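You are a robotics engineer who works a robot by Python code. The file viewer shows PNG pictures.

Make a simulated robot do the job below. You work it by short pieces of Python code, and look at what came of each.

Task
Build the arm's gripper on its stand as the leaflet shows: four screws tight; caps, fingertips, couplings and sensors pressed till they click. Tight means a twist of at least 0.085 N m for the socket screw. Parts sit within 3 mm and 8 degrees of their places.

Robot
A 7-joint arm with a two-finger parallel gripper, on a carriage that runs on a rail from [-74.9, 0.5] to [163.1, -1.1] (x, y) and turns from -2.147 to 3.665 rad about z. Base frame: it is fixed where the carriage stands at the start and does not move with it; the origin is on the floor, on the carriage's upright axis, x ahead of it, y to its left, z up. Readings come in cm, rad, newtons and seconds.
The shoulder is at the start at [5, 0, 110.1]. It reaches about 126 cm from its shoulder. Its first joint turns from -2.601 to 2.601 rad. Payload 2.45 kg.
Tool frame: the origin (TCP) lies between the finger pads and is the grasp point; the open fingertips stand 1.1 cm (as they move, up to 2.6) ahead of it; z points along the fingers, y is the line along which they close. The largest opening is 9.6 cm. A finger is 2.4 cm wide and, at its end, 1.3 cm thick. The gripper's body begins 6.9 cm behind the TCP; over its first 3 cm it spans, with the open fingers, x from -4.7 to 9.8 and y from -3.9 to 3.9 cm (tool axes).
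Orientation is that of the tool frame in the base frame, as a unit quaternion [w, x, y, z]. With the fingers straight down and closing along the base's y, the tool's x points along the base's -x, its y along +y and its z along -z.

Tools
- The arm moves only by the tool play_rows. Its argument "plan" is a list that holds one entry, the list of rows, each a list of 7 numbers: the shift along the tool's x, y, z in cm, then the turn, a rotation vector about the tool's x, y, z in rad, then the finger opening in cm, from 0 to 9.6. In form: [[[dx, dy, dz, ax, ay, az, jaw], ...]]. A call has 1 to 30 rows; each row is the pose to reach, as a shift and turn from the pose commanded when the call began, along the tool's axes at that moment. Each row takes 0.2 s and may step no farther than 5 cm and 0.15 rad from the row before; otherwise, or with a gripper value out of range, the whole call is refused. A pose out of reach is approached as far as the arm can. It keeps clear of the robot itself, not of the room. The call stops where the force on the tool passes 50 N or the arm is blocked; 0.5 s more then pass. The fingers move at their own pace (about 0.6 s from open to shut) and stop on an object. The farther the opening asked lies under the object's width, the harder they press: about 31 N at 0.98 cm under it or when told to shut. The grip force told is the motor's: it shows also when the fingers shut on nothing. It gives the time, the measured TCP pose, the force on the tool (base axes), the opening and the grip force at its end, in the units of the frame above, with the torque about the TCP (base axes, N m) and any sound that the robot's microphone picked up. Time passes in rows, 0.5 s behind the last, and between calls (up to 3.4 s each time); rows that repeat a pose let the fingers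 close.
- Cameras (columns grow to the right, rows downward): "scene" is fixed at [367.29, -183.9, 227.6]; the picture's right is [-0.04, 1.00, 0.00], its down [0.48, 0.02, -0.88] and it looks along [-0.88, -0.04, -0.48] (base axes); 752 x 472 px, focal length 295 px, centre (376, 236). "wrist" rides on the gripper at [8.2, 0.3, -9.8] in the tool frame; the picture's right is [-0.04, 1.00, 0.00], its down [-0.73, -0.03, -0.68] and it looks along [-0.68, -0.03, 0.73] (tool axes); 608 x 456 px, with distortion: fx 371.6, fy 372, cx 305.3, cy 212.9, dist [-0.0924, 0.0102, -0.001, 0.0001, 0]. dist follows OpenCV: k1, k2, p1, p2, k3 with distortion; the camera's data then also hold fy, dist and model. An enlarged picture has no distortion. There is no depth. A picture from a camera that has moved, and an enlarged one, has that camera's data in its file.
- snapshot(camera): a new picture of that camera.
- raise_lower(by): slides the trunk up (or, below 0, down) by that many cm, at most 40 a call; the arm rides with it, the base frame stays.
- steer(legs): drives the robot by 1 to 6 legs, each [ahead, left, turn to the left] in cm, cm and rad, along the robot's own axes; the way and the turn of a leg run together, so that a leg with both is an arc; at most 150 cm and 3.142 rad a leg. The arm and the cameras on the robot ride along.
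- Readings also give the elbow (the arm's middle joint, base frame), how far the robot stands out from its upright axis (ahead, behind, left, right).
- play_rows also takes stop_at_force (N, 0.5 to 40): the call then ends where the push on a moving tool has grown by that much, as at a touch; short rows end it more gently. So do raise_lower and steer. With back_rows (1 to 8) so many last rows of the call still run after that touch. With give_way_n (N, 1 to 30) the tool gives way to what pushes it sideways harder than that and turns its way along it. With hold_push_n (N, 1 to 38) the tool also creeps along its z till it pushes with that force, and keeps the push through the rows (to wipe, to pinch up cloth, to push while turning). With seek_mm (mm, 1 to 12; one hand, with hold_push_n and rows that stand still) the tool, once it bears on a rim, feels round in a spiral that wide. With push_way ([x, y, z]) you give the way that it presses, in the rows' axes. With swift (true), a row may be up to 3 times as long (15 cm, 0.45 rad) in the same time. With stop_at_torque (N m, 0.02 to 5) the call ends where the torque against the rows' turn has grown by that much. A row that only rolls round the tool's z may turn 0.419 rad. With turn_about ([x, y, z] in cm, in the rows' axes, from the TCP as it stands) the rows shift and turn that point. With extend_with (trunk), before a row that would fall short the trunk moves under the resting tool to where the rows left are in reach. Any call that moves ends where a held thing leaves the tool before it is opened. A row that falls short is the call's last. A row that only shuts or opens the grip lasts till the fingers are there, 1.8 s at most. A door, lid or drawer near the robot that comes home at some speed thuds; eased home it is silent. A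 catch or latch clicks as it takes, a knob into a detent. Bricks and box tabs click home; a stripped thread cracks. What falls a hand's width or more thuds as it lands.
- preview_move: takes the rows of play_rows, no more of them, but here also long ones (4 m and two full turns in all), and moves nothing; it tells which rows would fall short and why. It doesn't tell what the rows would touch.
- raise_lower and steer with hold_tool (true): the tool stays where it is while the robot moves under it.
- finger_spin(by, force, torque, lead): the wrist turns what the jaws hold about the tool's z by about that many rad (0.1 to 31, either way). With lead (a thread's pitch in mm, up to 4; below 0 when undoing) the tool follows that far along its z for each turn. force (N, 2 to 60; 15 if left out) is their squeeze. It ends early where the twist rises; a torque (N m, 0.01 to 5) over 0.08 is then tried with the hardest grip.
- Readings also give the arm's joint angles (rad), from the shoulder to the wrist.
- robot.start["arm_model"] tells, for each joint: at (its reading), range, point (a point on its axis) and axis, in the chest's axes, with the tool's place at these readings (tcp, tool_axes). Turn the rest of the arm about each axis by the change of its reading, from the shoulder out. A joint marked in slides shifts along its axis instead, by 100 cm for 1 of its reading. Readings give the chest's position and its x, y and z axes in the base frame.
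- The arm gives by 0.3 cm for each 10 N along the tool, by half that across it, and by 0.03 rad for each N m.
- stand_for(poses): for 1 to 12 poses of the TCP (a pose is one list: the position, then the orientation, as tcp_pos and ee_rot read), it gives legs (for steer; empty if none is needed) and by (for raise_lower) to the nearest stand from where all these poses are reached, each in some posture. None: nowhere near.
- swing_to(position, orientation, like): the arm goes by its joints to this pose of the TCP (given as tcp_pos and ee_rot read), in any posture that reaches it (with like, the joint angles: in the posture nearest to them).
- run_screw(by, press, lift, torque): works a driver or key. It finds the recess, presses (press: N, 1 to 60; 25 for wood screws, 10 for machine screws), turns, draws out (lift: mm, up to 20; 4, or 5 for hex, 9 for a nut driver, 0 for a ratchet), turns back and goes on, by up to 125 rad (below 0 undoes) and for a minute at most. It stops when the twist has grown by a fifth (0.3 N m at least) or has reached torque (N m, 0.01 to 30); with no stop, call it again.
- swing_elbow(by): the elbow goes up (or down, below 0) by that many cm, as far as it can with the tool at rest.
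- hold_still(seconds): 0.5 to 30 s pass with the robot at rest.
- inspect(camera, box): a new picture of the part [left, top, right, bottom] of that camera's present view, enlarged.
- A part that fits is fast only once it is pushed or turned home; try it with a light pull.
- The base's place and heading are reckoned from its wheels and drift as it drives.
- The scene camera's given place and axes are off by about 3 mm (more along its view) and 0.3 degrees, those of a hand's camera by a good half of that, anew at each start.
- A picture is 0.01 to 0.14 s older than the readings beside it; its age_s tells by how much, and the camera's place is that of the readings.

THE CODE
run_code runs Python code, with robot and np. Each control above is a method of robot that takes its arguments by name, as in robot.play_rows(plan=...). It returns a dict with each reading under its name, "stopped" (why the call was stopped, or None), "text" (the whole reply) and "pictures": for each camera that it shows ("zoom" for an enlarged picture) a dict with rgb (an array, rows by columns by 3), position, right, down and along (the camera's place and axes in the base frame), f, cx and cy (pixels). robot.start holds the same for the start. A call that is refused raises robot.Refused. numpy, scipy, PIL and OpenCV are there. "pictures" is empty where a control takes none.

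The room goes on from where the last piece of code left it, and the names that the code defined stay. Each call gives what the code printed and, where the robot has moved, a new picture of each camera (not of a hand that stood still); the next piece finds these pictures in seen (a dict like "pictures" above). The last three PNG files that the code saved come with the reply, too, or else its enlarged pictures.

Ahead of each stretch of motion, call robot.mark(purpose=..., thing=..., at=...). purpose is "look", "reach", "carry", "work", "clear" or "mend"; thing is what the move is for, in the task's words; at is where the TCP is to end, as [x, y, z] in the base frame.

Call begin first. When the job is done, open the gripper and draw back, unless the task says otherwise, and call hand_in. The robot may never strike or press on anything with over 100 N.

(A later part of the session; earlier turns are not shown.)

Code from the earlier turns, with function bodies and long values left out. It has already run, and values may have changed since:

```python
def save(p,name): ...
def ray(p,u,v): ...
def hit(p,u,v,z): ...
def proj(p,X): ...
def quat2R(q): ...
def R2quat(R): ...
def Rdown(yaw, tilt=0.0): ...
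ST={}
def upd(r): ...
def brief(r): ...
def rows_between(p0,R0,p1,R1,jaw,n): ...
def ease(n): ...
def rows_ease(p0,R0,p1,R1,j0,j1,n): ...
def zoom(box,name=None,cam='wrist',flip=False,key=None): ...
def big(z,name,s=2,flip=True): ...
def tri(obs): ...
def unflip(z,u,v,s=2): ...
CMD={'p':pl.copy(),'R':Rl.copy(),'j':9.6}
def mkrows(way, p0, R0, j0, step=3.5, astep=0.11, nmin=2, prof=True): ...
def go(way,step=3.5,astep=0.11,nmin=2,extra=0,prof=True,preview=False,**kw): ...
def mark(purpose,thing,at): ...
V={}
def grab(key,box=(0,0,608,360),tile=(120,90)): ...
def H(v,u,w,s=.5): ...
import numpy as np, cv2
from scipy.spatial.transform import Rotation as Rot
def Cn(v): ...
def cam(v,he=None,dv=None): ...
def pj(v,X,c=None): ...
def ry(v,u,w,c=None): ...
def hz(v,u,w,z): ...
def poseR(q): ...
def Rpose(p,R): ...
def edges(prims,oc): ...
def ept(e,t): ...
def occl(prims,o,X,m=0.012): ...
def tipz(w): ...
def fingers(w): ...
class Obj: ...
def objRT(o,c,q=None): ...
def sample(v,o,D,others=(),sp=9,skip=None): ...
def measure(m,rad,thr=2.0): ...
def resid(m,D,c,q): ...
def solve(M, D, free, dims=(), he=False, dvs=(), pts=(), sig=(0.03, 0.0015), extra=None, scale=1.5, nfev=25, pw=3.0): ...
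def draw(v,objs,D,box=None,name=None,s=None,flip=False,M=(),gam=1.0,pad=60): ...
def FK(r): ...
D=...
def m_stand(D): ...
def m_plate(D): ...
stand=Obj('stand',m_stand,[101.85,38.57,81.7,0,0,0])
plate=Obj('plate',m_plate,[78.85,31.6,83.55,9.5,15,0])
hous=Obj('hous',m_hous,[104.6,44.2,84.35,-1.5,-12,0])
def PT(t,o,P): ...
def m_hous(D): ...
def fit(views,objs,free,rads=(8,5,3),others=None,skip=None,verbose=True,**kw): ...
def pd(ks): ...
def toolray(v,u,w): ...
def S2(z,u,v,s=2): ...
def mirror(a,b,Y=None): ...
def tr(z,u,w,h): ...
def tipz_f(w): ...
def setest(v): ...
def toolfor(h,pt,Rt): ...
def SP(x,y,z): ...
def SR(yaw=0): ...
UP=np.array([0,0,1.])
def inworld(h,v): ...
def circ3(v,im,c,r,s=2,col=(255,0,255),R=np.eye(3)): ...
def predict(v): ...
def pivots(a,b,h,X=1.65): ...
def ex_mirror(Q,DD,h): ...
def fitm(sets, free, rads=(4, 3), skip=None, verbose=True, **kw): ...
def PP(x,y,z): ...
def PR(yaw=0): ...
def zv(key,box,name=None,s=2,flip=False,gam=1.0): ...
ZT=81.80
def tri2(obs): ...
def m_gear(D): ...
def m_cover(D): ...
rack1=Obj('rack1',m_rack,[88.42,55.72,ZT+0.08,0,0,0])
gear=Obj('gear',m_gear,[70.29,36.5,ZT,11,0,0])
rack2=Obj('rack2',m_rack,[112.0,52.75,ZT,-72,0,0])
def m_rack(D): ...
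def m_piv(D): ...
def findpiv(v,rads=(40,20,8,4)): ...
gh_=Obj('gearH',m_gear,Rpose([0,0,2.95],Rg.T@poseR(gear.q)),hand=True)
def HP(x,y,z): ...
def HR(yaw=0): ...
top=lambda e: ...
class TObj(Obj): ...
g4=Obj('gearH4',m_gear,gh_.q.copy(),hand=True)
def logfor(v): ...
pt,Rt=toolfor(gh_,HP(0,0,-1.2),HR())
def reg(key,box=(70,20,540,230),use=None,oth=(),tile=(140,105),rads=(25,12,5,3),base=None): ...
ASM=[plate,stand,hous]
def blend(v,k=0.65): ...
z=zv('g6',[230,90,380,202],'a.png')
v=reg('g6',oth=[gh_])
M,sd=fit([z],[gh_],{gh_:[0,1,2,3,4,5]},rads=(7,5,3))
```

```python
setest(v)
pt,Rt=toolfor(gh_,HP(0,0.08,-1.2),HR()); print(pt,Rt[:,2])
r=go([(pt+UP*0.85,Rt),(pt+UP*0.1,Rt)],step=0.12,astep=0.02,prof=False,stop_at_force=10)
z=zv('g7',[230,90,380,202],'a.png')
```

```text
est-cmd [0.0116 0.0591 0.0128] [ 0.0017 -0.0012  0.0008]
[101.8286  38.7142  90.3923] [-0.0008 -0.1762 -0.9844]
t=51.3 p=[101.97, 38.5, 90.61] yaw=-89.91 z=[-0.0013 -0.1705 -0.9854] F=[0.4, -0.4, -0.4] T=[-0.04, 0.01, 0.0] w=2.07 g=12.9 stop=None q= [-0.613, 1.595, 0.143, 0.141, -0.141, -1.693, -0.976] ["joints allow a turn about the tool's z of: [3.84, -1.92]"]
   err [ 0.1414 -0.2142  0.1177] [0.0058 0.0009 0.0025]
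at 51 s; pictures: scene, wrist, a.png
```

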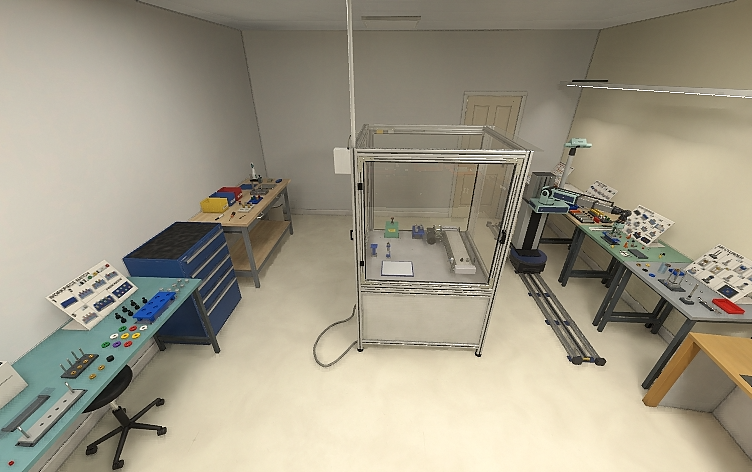

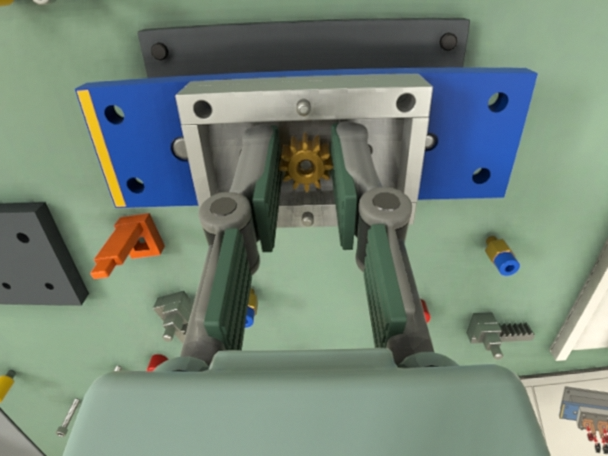

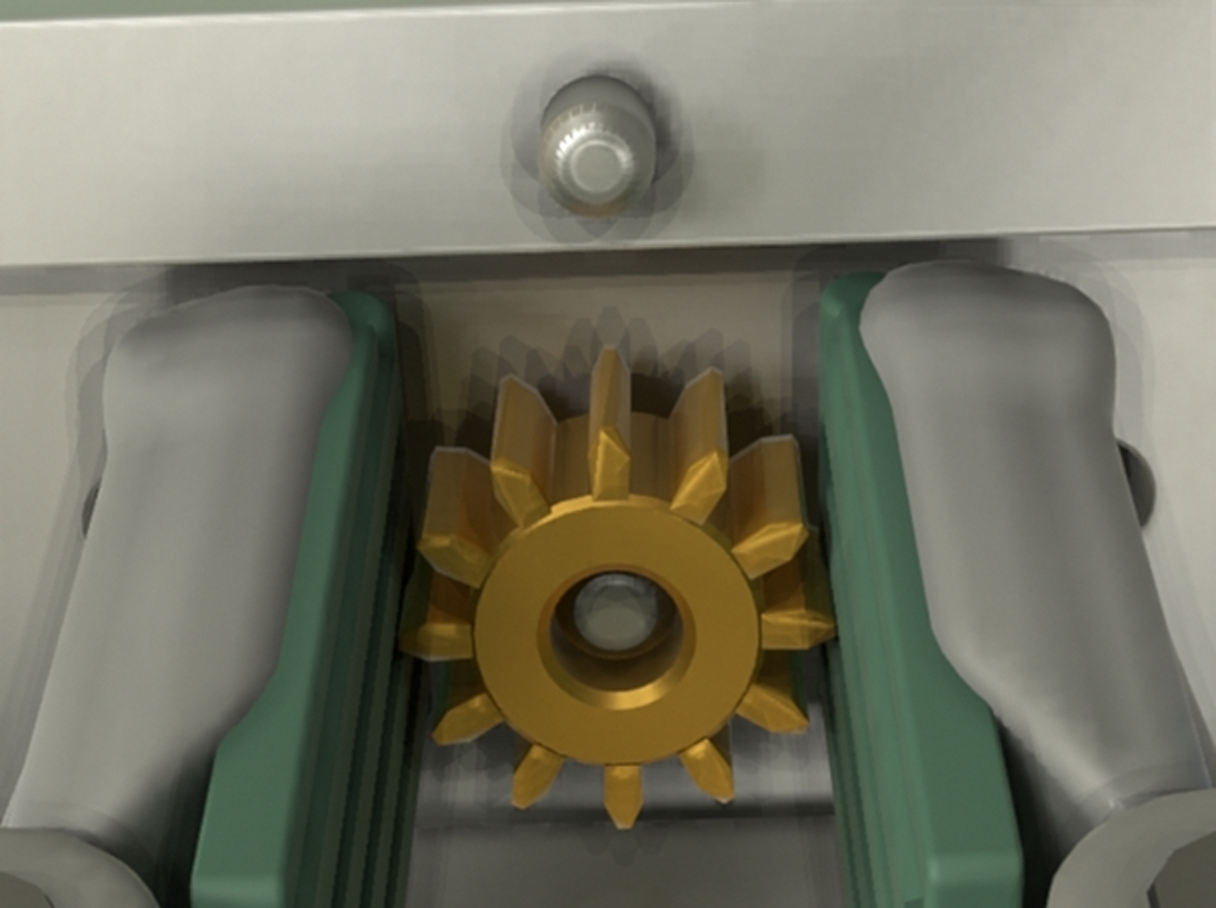

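```python
def mkrows(way,p0,R0,j0,step=3.5,astep=0.11,nmin=2,prof=True,tail=None):
    # way: list of (p,R,jaw); polyline, eased at both ends; tail=(n,step): the last n legs go slowly
    P=[np.array(p0,float)]+[np.array(w[0],float) for w in way]; Rs=[R0]+[w[1] for w in way]; J=[j0]+[w[2] for w in way]
    steps=[w[3] if len(w)>3 and w[3] else step for w in way]
    L=[max(np.linalg.norm(P[i+1]-P[i])/steps[i],Rot.from_matrix(Rs[i].T@Rs[i+1]).magnitude()/astep,1e-3) for i in range(len(way))]
    cum=np.concatenate([[0],np.cumsum(L)]); n=max(nmin,int(np.ceil(cum[-1]-1e-6)))
    out=[]
    for s in (ease(n) if prof else np.arange(1,n+1)/n)*cum[-1]:
        i=min(np.searchsorted(cum,s,side='left')-1,len(way)-1); i=max(i,0); f=min(1,(s-cum[i])/L[i])
        p=P[i]+(P[i+1]-P[i])*f; R=Rs[i]@Rot.from_rotvec(Rot.from_matrix(Rs[i].T@Rs[i+1]).as_rotvec()*f).as_matrix()
        out.append([float(x) for x in [*(R0.T@(p-P[0])),*Rot.from_matrix(R0.T@R).as_rotvec(),np.clip(J[i]+(J[i+1]-J[i])*f,0,9.6)]])
    return out
def go(way,step=3.5,astep=0.11,nmin=2,extra=0,prof=True,preview=False,**kw):
    W=[]; j=CMD['j']
    for w in way:
        j=j if (len(w)<3 or w[2] is None) else w[2]; W.append((w[0],w[1],j,w[3] if len(w)>3 else None))
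    rows=mkrows(W,CMD['p'],CMD['R'],CMD['j'],step,astep,nmin,prof); rows+= [rows[-1]]*extra
    if preview: print(len(rows),robot.preview_move(plan=[rows[:30]])['text']); return
    pr=ST['p'].copy(); pc=CMD['p'].copy()
    r=upd(robot.play_rows(plan=[rows],**kw)); brief(r)
    CMD['j']=W[-1][2]
    if r['stopped'] is None and not kw.get('hold_push_n') and not kw.get('give_way_n'):
        CMD['p']=np.array(W[-1][0],float); CMD['R']=W[-1][1].copy()
    else:
        CMD['p']=pc+(ST['p']-pr); CMD['R']=ST['R'].copy()
    print('   read-aim',ST['p']-np.array(W[-1][0]),Rot.from_matrix(ST['R']@W[-1][1].T).as_rotvec())
    return r
def brief(r):
    R=quat2R(r['ee_rot']); yaw=np.degrees(np.arctan2(R[1,0],R[0,0]))
    known=('time_s','tcp_pos','ee_rot','force','wrist_torque','gripper_width','grip_force','joint angles','elbow','trunk travel','robot x','stands out','chest','joints allow','stopped in')
    extra=[l for l in r['text'].split('\n') if not l.startswith(known)]
    print(f"t={r['time_s']} p={r['tcp_pos']} yaw={yaw:.2f} F={r['force']} T={r['wrist_torque']} w={r['gripper_width']} g={r['grip_force']} stop={r['stopped']} q={r['joint angles']}",extra)
M,sd=fit([V['g3']],[rack1],{rack1:[0,1,3]},rads=(6,3)); 
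rack1.q[2]=ZT; M,sd=fit([V['g3']],[rack1],{rack1:[0,1,3]},rads=(8,5,3)); 
p0=CMD['p'].copy(); R0=CMD['R'].copy()
mark('clear','pinion',p0+UP*3)
r=go([(p0,R0,2.75)],nmin=1,extra=1)
gear.q=np.array([*HP(0,0,-1.2),hous.q[3],0,0]); ASM=[plate,stand,hous,gear]
Rg=Rdown(-90+rack1.q[3]); pg=rack1.q[:3]+UP*(1.32+2.6)
mark('reach','first rack',pg)
r=go([(p0+UP*2.8,R0,2.75,1.5),(np.array([96,46,94]),Rg,2.7),(pg+[0,0,5.5],Rg,2.7),(pg+UP*3.6,Rg,2.7,0.7)],step=2.8)
```

```text
g3 rack1 260 med|r|=0.69 in=0.79
rack1 [88.5381 55.5679 81.8883 -1.3551  0.      0.    ]
   g3 rack1 262 med|r|=0.60 in=0.83
rack1 [88.4799 55.6744 81.8    -1.3121  0.      0.    ]
t=52.0 p=[101.84, 38.59, 90.52] yaw=-89.93 F=[0.1, -0.1, -0.5] T=[-0.01, 0.01, -0.01] w=2.73 g=0.1 stop=None q=[-0.614, 1.595, 0.143, 0.141, -0.141, -1.693, -0.976] ['mean force: [0.3, -0.36, 0.08]']
   read-aim [ 0.0114 -0.1242  0.0277] [ 0.0058 -0.0019  0.0027]
t=55.1 p=[88.62, 55.5, 89.65] yaw=-91.46 F=[0.7, -0.3, -0.2] T=[0.02, 0.0, -0.01] w=2.73 g=0.1 stop=None q=[-0.867, 1.587, 0.138, 0.136, 0.002, -1.587, -0.684] []
   read-aim [ 0.1401 -0.1744  0.33  ] [ 0.0014  0.0014 -0.0026]
at 55 s; pictures: scene, wrist
```

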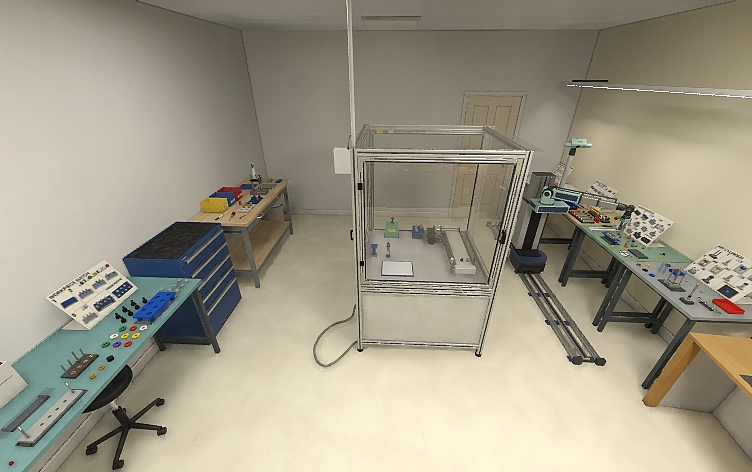

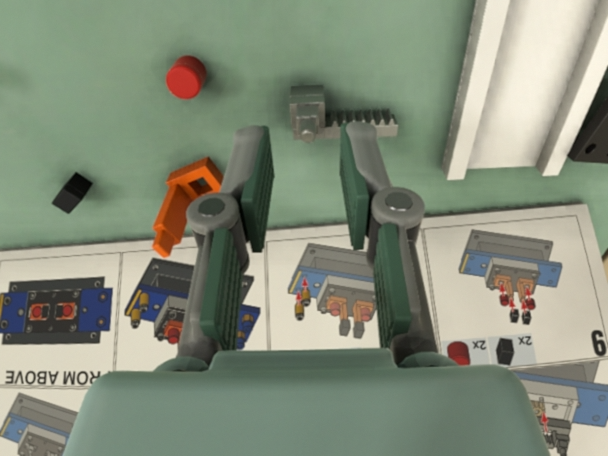

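```python
zr=zv('r1',[275,65,410,166])
zo=zv('r1',[110,145,260,260],'a.png')
zk=zv('r1',[35,160,115,220],'b.png',gam=.5)
zd=zv('r1',[146,48,226,108])
predict(zr); print(DV['r1'])
DV['r1']*=0.5
rk=Obj('rk',m_rack,rack1.q.copy())
M,sd=fit([zr],[rk],{rk:[0,1,2,3]},rads=(20,10,5,3)); print(sd)
draw(zr,[rk],D,name='c.png');
```

```text
[ 0.0296  0.083  -0.2594  0.      0.      0.    ]
   r1 rk 398 med|r|=0.56 in=0.77
rk [88.3914 55.7078 81.776  -1.3754  0.      0.    ]
[0.0031 0.0152 0.028  0.1329]
at 55 s; pictures: a.png, b.png, c.png
```

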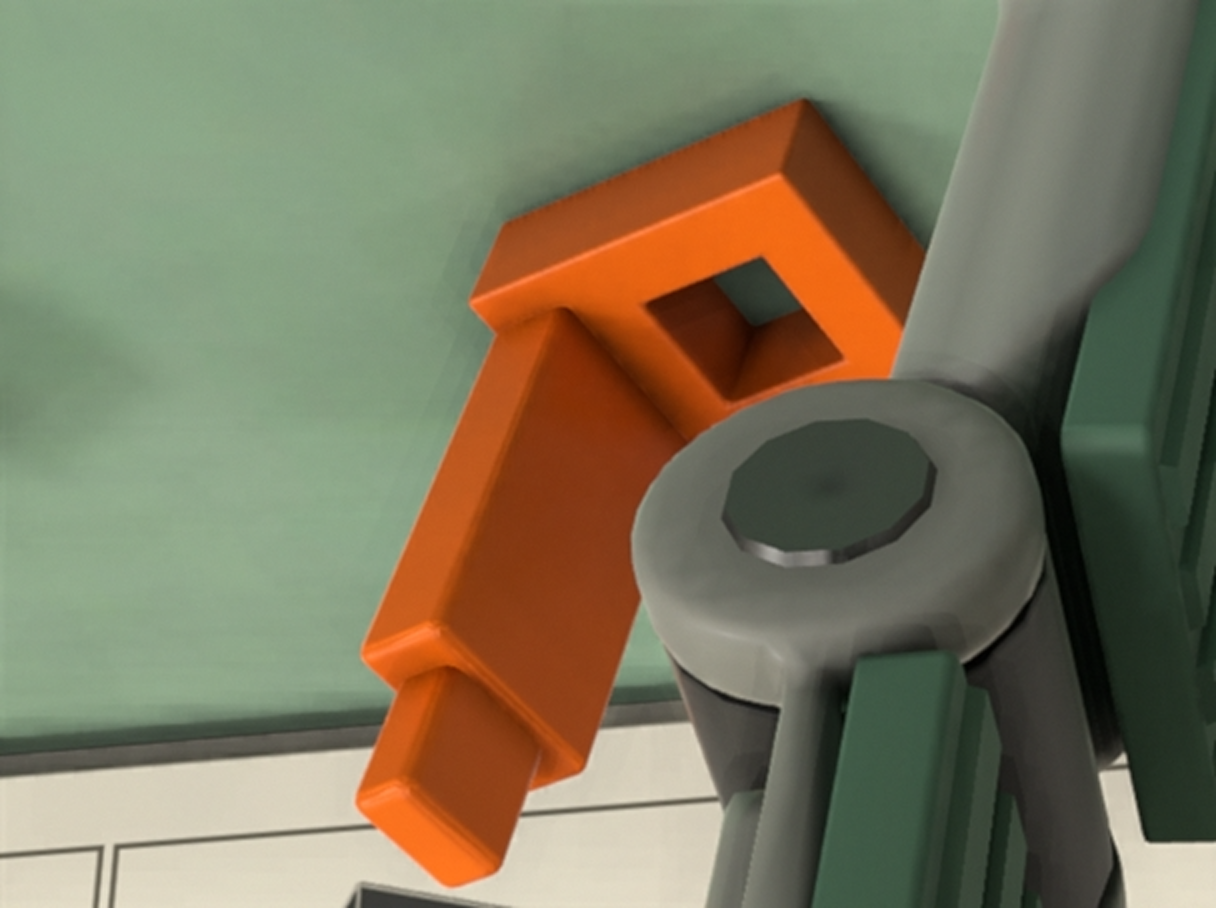

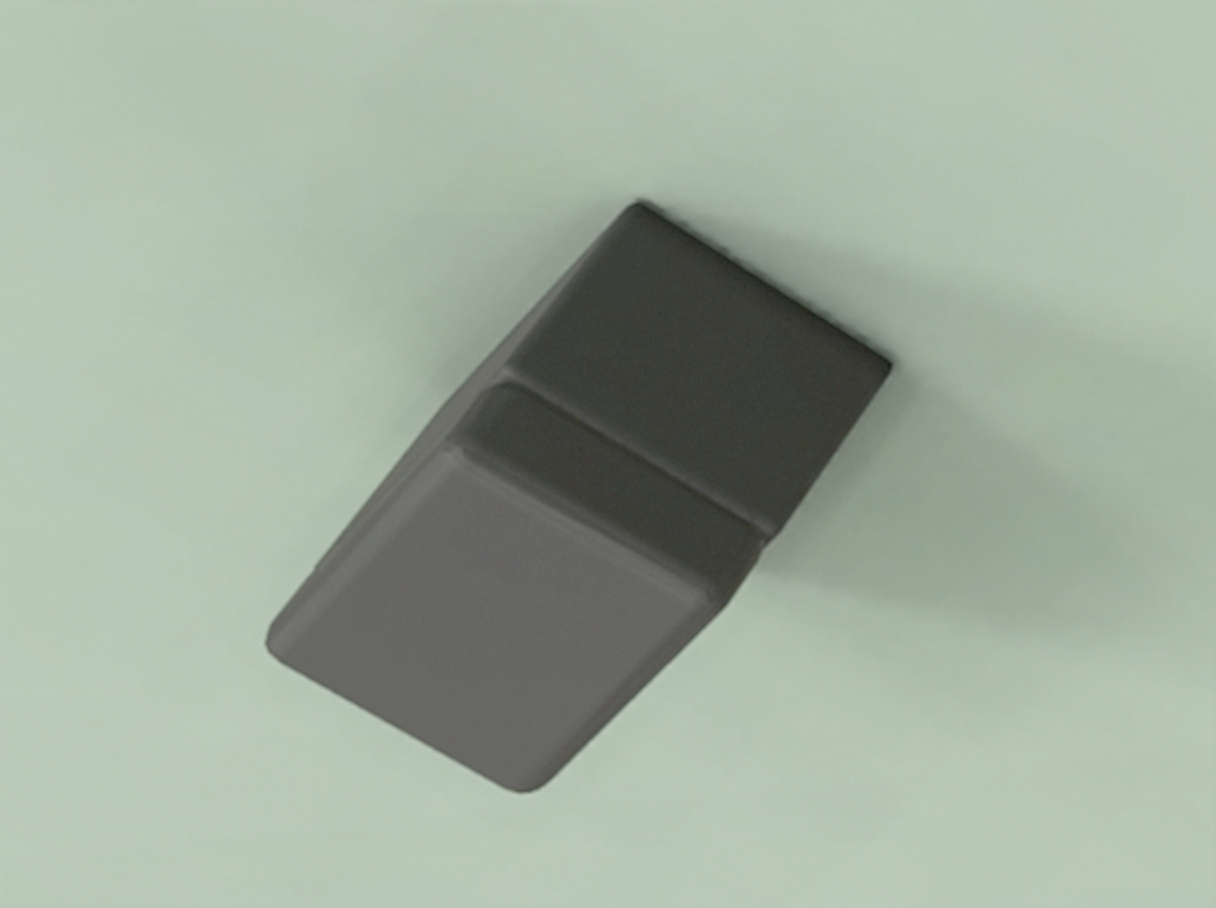

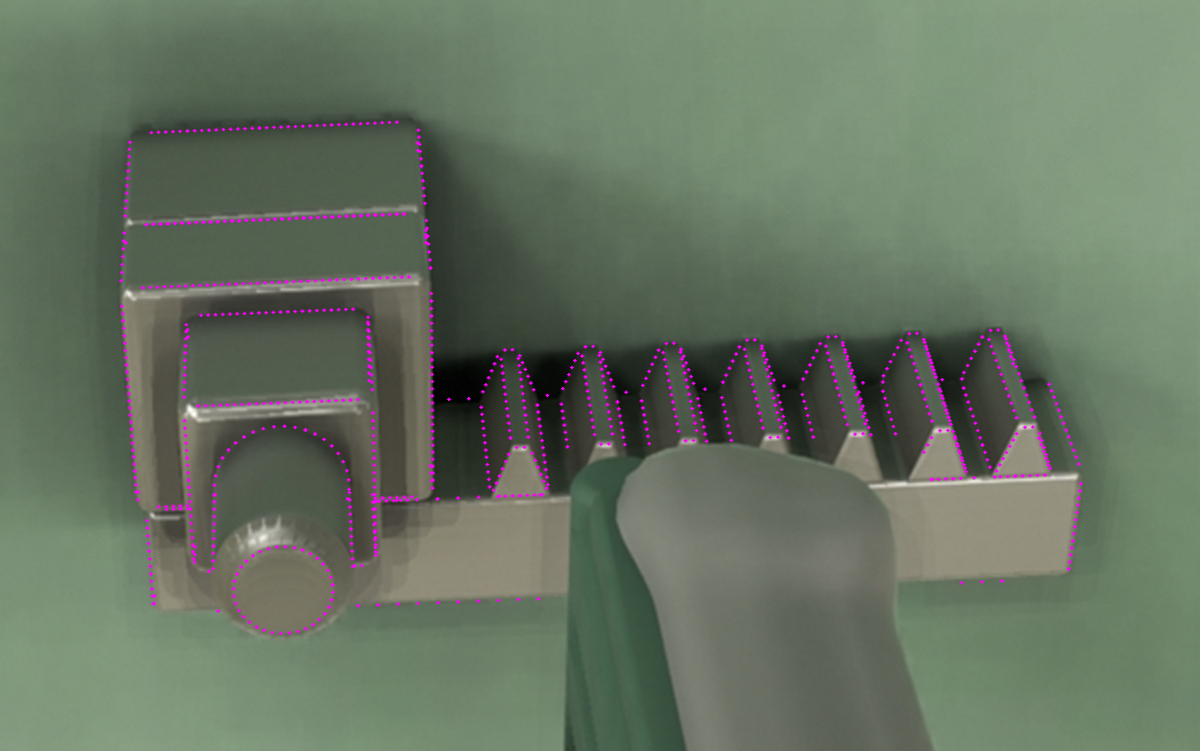

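```python
blend(zr,0.8)
Rg=Rdown(-90+rk.q[3]); pg=rk.q[:3]+UP*(1.36+2.6)
r=go([(pg+UP*2.4,Rg,2.5),(pg,Rg,2.5)],step=0.9,stop_at_force=5)
if r['stopped'] is None:
    r=go([(pg,Rg,0.6)],nmin=2,extra=1)
    zr2=zv('r2',[270,120,440,248])
    rh=Obj('rackH',m_rack,Rpose([0,0,3.96],Rg.T@poseR(rk.q)),hand=True)
    M,sd=fit([zr2],[rh],{rh:[0,1,2]},rads=(20,10,5)); 
    M,sd=fit([zr2],[rh],{rh:[0,1,2,3,4,5]},rads=(4,3)); print(sd)
    draw(zr2,[rh],D,name='a.png')
```

```text
est-cmd [-0.0148 -0.0415  0.1297] [ 0.0012  0.001  -0.0027]
t=57.2 p=[88.24, 55.6, 85.89] yaw=-91.46 F=[0.9, -0.9, -0.3] T=[-0.01, 0.02, 0.0] w=2.46 g=0.1 stop=None q=[-0.869, 1.536, 0.138, 0.136, 0.002, -1.536, -0.682] []
   read-aim [-0.1514 -0.1078  0.154 ] [ 0.0014  0.0014 -0.0015]
t=58.1 p=[88.25, 55.6, 85.87] yaw=-91.46 F=[-0.4, -0.2, 0.3] T=[0.01, -0.02, 0.05] w=1.58 g=28.2 stop=None q=[-0.869, 1.536, 0.138, 0.136, 0.002, -1.534, -0.682] ['mean force: [0.03, -0.06, -0.09]']
   read-aim [-0.1414 -0.1078  0.134 ] [ 0.0014  0.0014 -0.0015]
   r2 rackH 232 med|r|=0.54 in=0.77
rackH [  0.0031  -0.0217   3.944  -90.     180.       0.    ]
   r2 rackH 224 med|r|=0.51 in=0.82
rackH [  0.0452  -0.0309   3.8761 -89.7292 180.0297   0.2422]
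[0.0346 0.0135 0.06   0.2344 0.3124 0.2957]
at 58 s; pictures: scene, wrist, a.png
```

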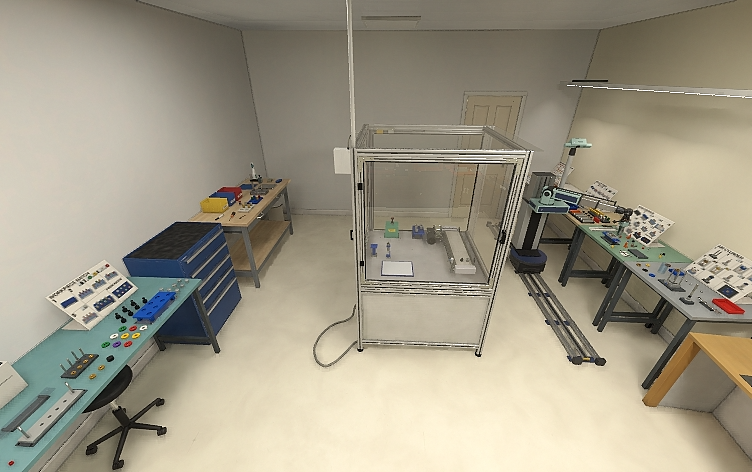

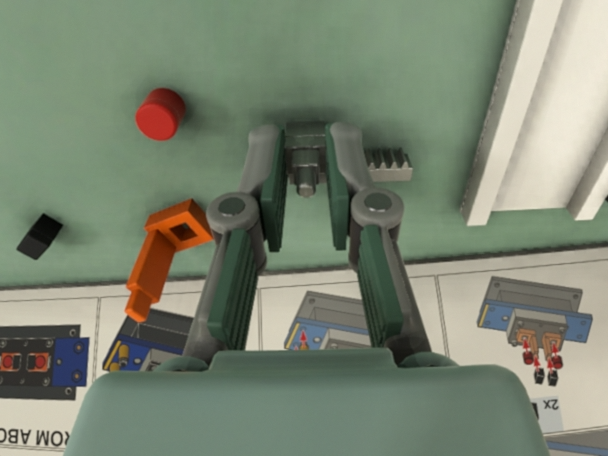

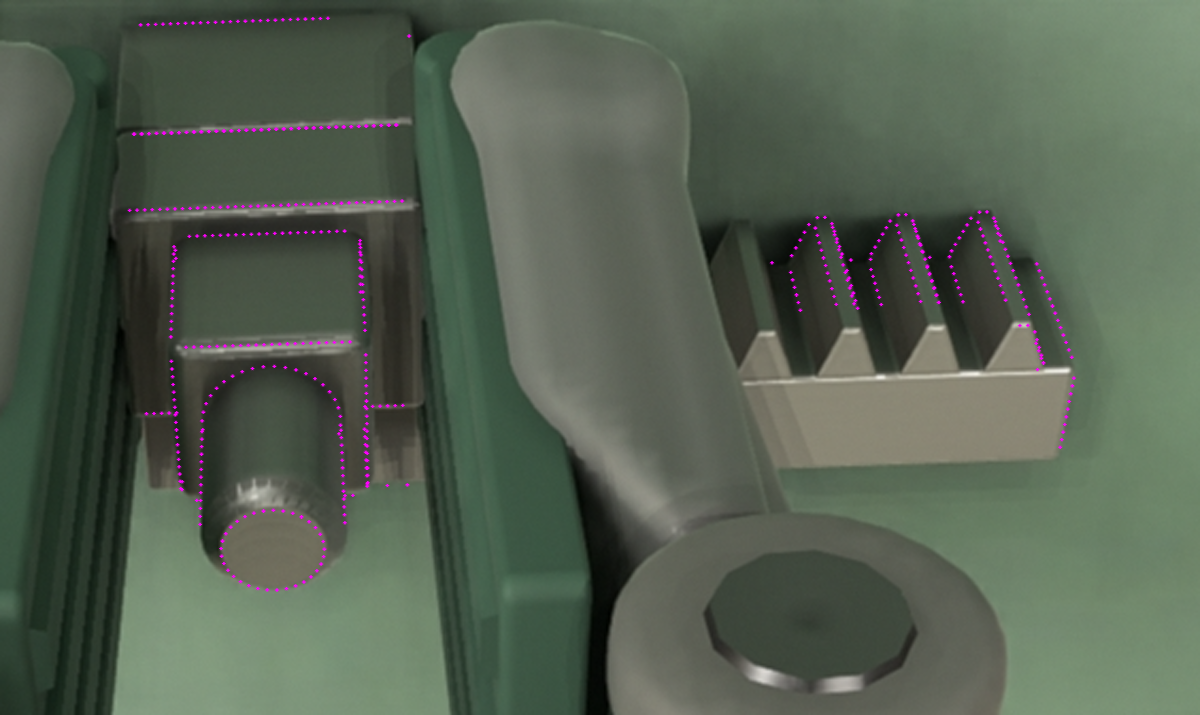

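```python
def fingers(w):
    t=tipz(w); o=[]; h=w/2
    for s in(1,-1):
        for x0,x1,y0,y1,z0,z1 in [(-1.25,1.27,-0.03,1.32,-1.0,0.03),(-1.2,1.25,-0.03,1.15,-4.5,-1.0),(-1.3,1.62,0.3,1.87,-5.7,-4.2),(-1.3,1.4,0.1,1.8,-9,-5.7)]:
            a,b=sorted([s*(h+y0),s*(h+y1)]); o.append(('box',x0,x1,a,b,t+z0,t+z1))
    return o
rh.q[2]=3.92; rh.q[3:]=[-90,180,0]
M,sd=fit([zr2],[rh],{rh:[0,1,3]},rads=(4,3))
pt,Rt=toolfor(rh,HP(2.5,0,-1.2),HR()); print(pt)
mark('carry','first rack',pt)
r=go([(pg+UP*4.5,Rg,None,2.0),(np.array([94,49,94.8]),Rt),(pt+UP*3.4+[-1,1,0],Rt),(pt+UP*2.3,Rt,None,0.9),(pt+UP*1.6,Rt,None,0.25)],step=2.8)
v=reg('r3',oth=[rh])
M,sd=fit([v],[rh],{rh:[0,1,3]},rads=(5,3)); 
print(inworld(rh,v),HP(2.5,0,-1.2))
M,sd=fit([v],[gear],{gear:[0,1,3]},rads=(5,3),others=ASM+[rh]); print(HP(0,0,-1.2),hous.q[3])
draw(v,[rh,hous,gear],D,name='a.png');
```

```text
r2 rackH 321 med|r|=0.53 in=0.79
rackH [  0.02    -0.0225   3.92   -89.8275 180.       0.    ]
[104.3234  38.4495  91.5321]
t=61.8 p=[104.45, 38.26, 93.06] yaw=-89.84 F=[0.5, 0.1, 0.4] T=[-0.02, -0.03, 0.0] w=1.58 g=28.4 stop=None q=[-0.548, 1.634, 0.145, 0.143, 0.007, -1.634, -1.031] []
   read-aim [ 0.1266 -0.1895 -0.0721] [0.0071 0.0014 0.0014]
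r3 12 tiles (978, 2185, 3) 19.8 s
   r3 plate 280 med|r|=0.99 in=0.65
   r3 hous 544 med|r|=0.83 in=0.73
  dv [-0.0574 -0.0418 -0.0947  0.0077 -0.0016  0.0024] tcp [104.398   38.3752  93.1307]
   r3 rackH 377 med|r|=0.73 in=0.77
rackH [  0.0208  -0.0211   3.92   -89.8322 180.       0.    ]
[104.4172  38.4114  89.2108   0.0665   0.8318   0.0287] [104.346   38.4296  87.6121]
   r3 gear 212 med|r|=0.76 in=0.78
gear [101.8527  38.4349  87.6121  -0.4616   0.       0.    ]
[101.846   38.4336  87.6121] -0.0928062100330796
at 62 s; pictures: scene, wrist, a.png
```

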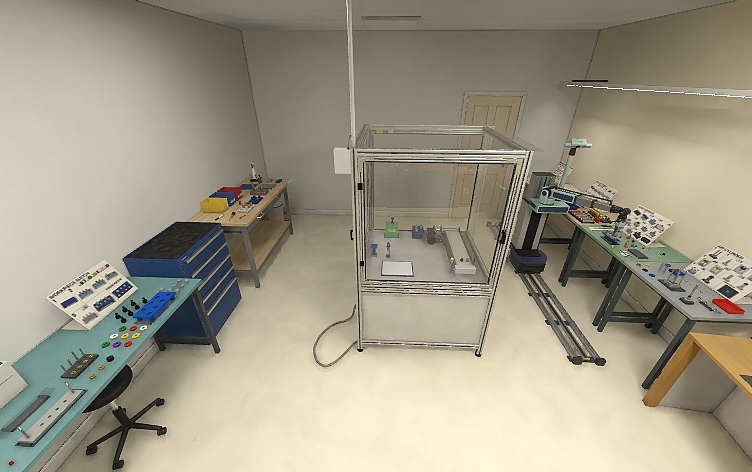

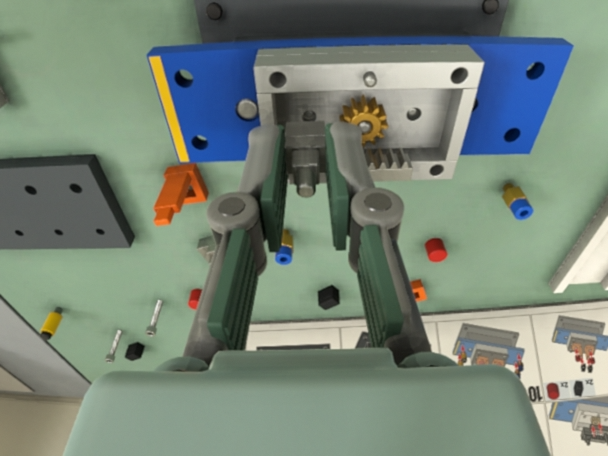

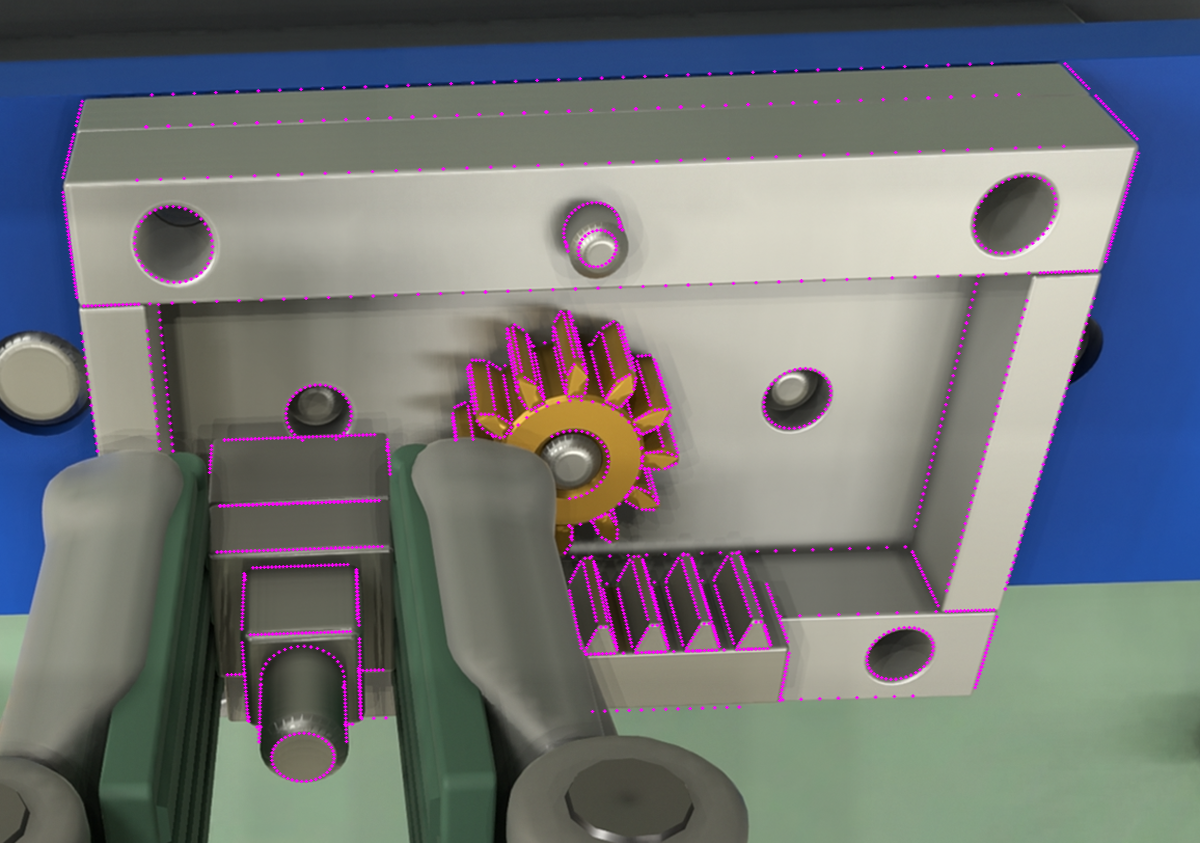

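```python
def prior(objs,s=0.04,sa=0.4):
    q0={o:o.q.copy() for o in objs}
    def f(Q,DD,h):
        out=[]
        for o in objs:
            if o in Q: out+=list((Q[o]-q0[o])[[0,1,2,3]]/np.array([s,s,s,sa]))
        return out
    return f
def reg(key,box=(70,0,560,230),use=None,oth=(),tile=(140,105),rads=(25,12,5),v=None,loose=None):
    if v is None: v=grab(key,box,tile=tile); predict(v)
    use=use or [plate,hous,stand]; loose=[hous] if loose is None else loose
    fit([v],use,{},rads=rads,dvs=[v],others=list(ASM)+list(oth),sig=(0.3,0.002),verbose=False)
    M,sd=fit([v],use,{o:[0,1,3] for o in loose},rads=(5,3),dvs=[v],others=list(ASM)+list(oth),sig=(0.3,0.0017),extra=prior(loose))
    print('  dv',DV[key],'tcp',cam(v)[2]); return v
v=reg('r3',v=v,oth=[rh],rads=(6,))
print(inworld(rh,v),HP(2.5,0,-1.2))
M,sd=fit([v],[gear],{gear:[0,1,3]},rads=(5,3),others=ASM+[rh]); print(HP(0,0,-1.2),hous.q[3])
print(Rot.from_matrix(cam(v)[3]@ST['R'].T).as_rotvec(),Rot.from_matrix(cam(v)[3]@FK(ST['r'])[1].T).as_rotvec())
draw(v,[rh,hous,gear,plate,stand],D,name='a.png',box=(0,0,9999,9999),s=.65);
```

```text
r3 plate 289 med|r|=0.19 in=1.00
   r3 hous 574 med|r|=0.59 in=0.75
   r3 stand 18 med|r|=0.38 in=1.00
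hous [101.8535  38.4797  88.8121  -0.2133   0.       0.    ]
  dv [-0.0454  0.0282 -0.0998  0.     -0.0004  0.0019] tcp [104.4101  38.4453  93.1257]
[104.4247  38.4513  89.2056   0.0411   0.3918   0.0962] [104.3535  38.4703  87.6121]
   r3 gear 210 med|r|=0.73 in=0.79
gear [101.8583  38.4695  87.6121  -0.516    0.       0.    ]
[101.8535  38.4797  87.6121] -0.21326748742033355
[-0.0002  0.0003  0.0008] [ 0.0008 -0.002   0.0019]
at 62 s; pictures: a.png
```

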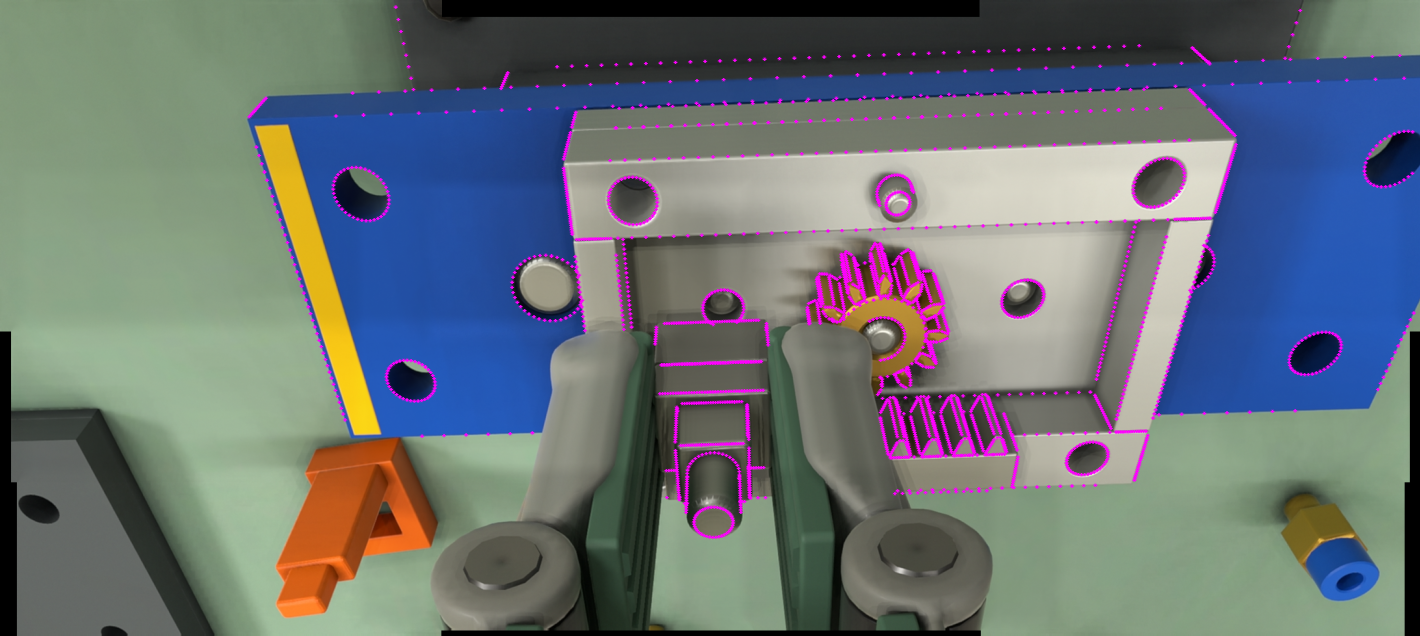

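```python
blend(v,0.9)
pt,Rt=toolfor(rh,HP(2.5,0,-1.2),HR()); print(pt)
r=go([(pt+UP*1.4,Rt,None,0.1),(pt+UP*0.9,Rt,None,0.12),(pt+UP*0.02,Rt,None,0.25)],prof=False,stop_at_force=7)
z=zv('r4',[250,90,450,240],'a.png')
```

```text
est-cmd [ 0.0867 -0.0042 -0.0064] [0.0068 0.0017 0.0022]
[104.3324  38.4912  91.5321]
t=64.0 p=[104.34, 38.29, 92.75] yaw=-89.76 F=[0.2, 0.0, -0.6] T=[-0.03, -0.02, 0.0] w=1.58 g=28.1 stop=stopped in row 8: the force on the tool changed by as much as was asked; the commanded pose now lies on the row's line, as far along as the tool got q=[-0.55, 1.628, 0.143, 0.141, 0.002, -1.628, -1.03] []
   read-aim [ 0.0076 -0.2012  1.1979] [0.0014 0.0014 0.005 ]
at 64 s; pictures: scene, wrist, a.png
```

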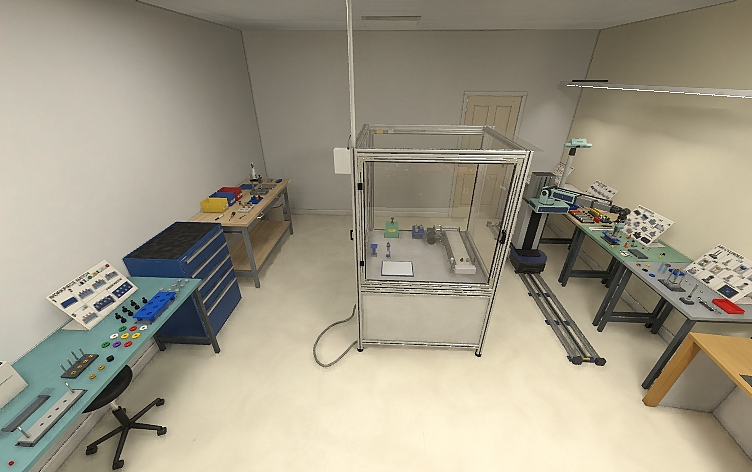

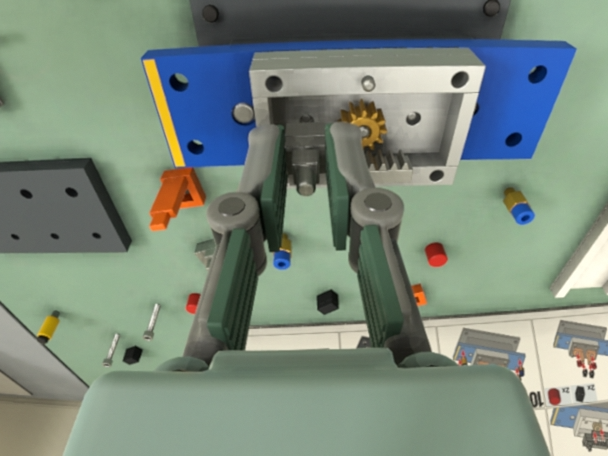

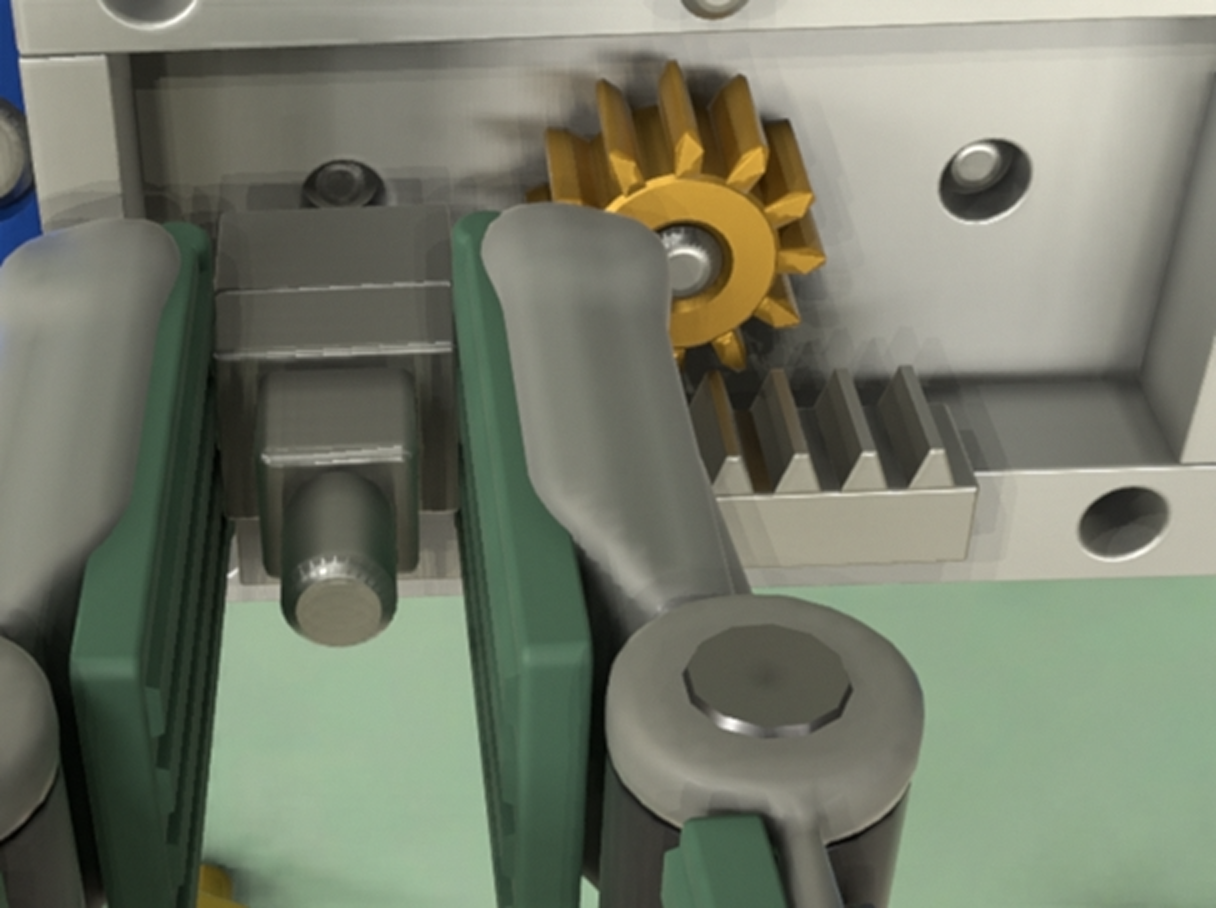

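```python
v=reg('r4',oth=[rh])
print(inworld(rh,v),HP(2.5,0,-1.2))
r4=Obj('rackH4',m_rack,rh.q.copy(),hand=True)
M,sd=fit([v,z],[r4],{r4:[0,1,2,3,4,5]},rads=(6,3)); print(inworld(r4,v))
r3=Obj('rackH3',m_rack,rh.q.copy(),hand=True)
M,sd=fit([V['r3']],[r3],{r3:[0,1,2,3,4,5]},rads=(6,3)); 
M,sd=fit([v],[gear],{gear:[0,1,3]},rads=(5,3),others=ASM+[rh]); print(HP(0,0,-1.2),hous.q[3])
draw(z,[r4,hous,gear],D,name='a.png',box=(0,0,9999,9999));
```

```text
r4 12 tiles (1085, 2306, 3) 18.2 s
   r4 plate 318 med|r|=0.22 in=0.99
   r4 hous 570 med|r|=0.67 in=0.77
   r4 stand 27 med|r|=0.32 in=0.96
hous [101.8587  38.4788  88.8121  -0.2189   0.       0.    ]
  dv [ 0.0898  0.0632 -0.0931 -0.0007 -0.0006  0.0008] tcp [104.2898  38.4815  92.6864]
[104.3079  38.4771  88.7663   0.0656   0.2379   0.0459] [104.3587  38.4693  87.6121]
   r4 rackH4 376 med|r|=0.59 in=0.79
   r4 rackH4 282 med|r|=0.56 in=0.85
rackH4 [ -0.0199  -0.0134   3.9028 -89.4707 181.5253   0.0841]
[104.3     38.5177  88.7837  -0.2962   1.7629  -0.0367]
   r3 rackH3 373 med|r|=0.64 in=0.79
rackH3 [  0.0503  -0.0216   3.8944 -89.5873 179.6156   0.1131]
   r4 gear 208 med|r|=0.74 in=0.78
gear [101.8632  38.4721  87.6121  -0.4142   0.       0.    ]
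[101.8587  38.4788  87.6121] -0.21886901537949696
at 64 s; pictures: a.png
```

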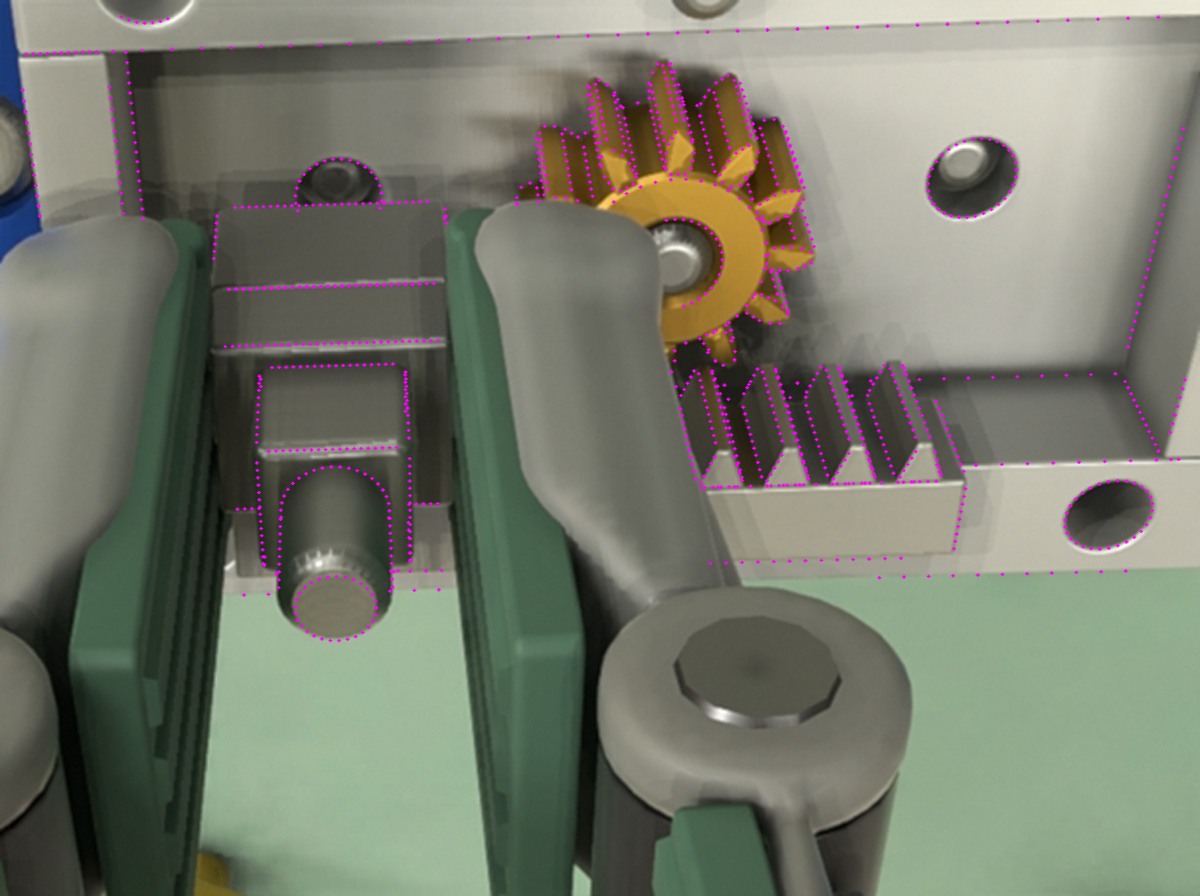

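```python
def local(v,o,u,w,zl):
    c=cam(v); R,p=objRT(o,c); oc,d=ry(v,u,w,c); oc=R.T@(oc-p); d=R.T@d; return oc+d*(zl-oc[2])/d[2]
z2=zv('r4',[360,140,440,200],'a.png')
im=draw(zr,[rk],D,name='b.png',box=(380,170,608,370),s=4.5)
im=draw(V['p1'],[rack2],D,name='c.png',box=(1450,890,1720,1060),s=4.5)
```

```text
at 64 s; pictures: a.png, b.png, c.png
```

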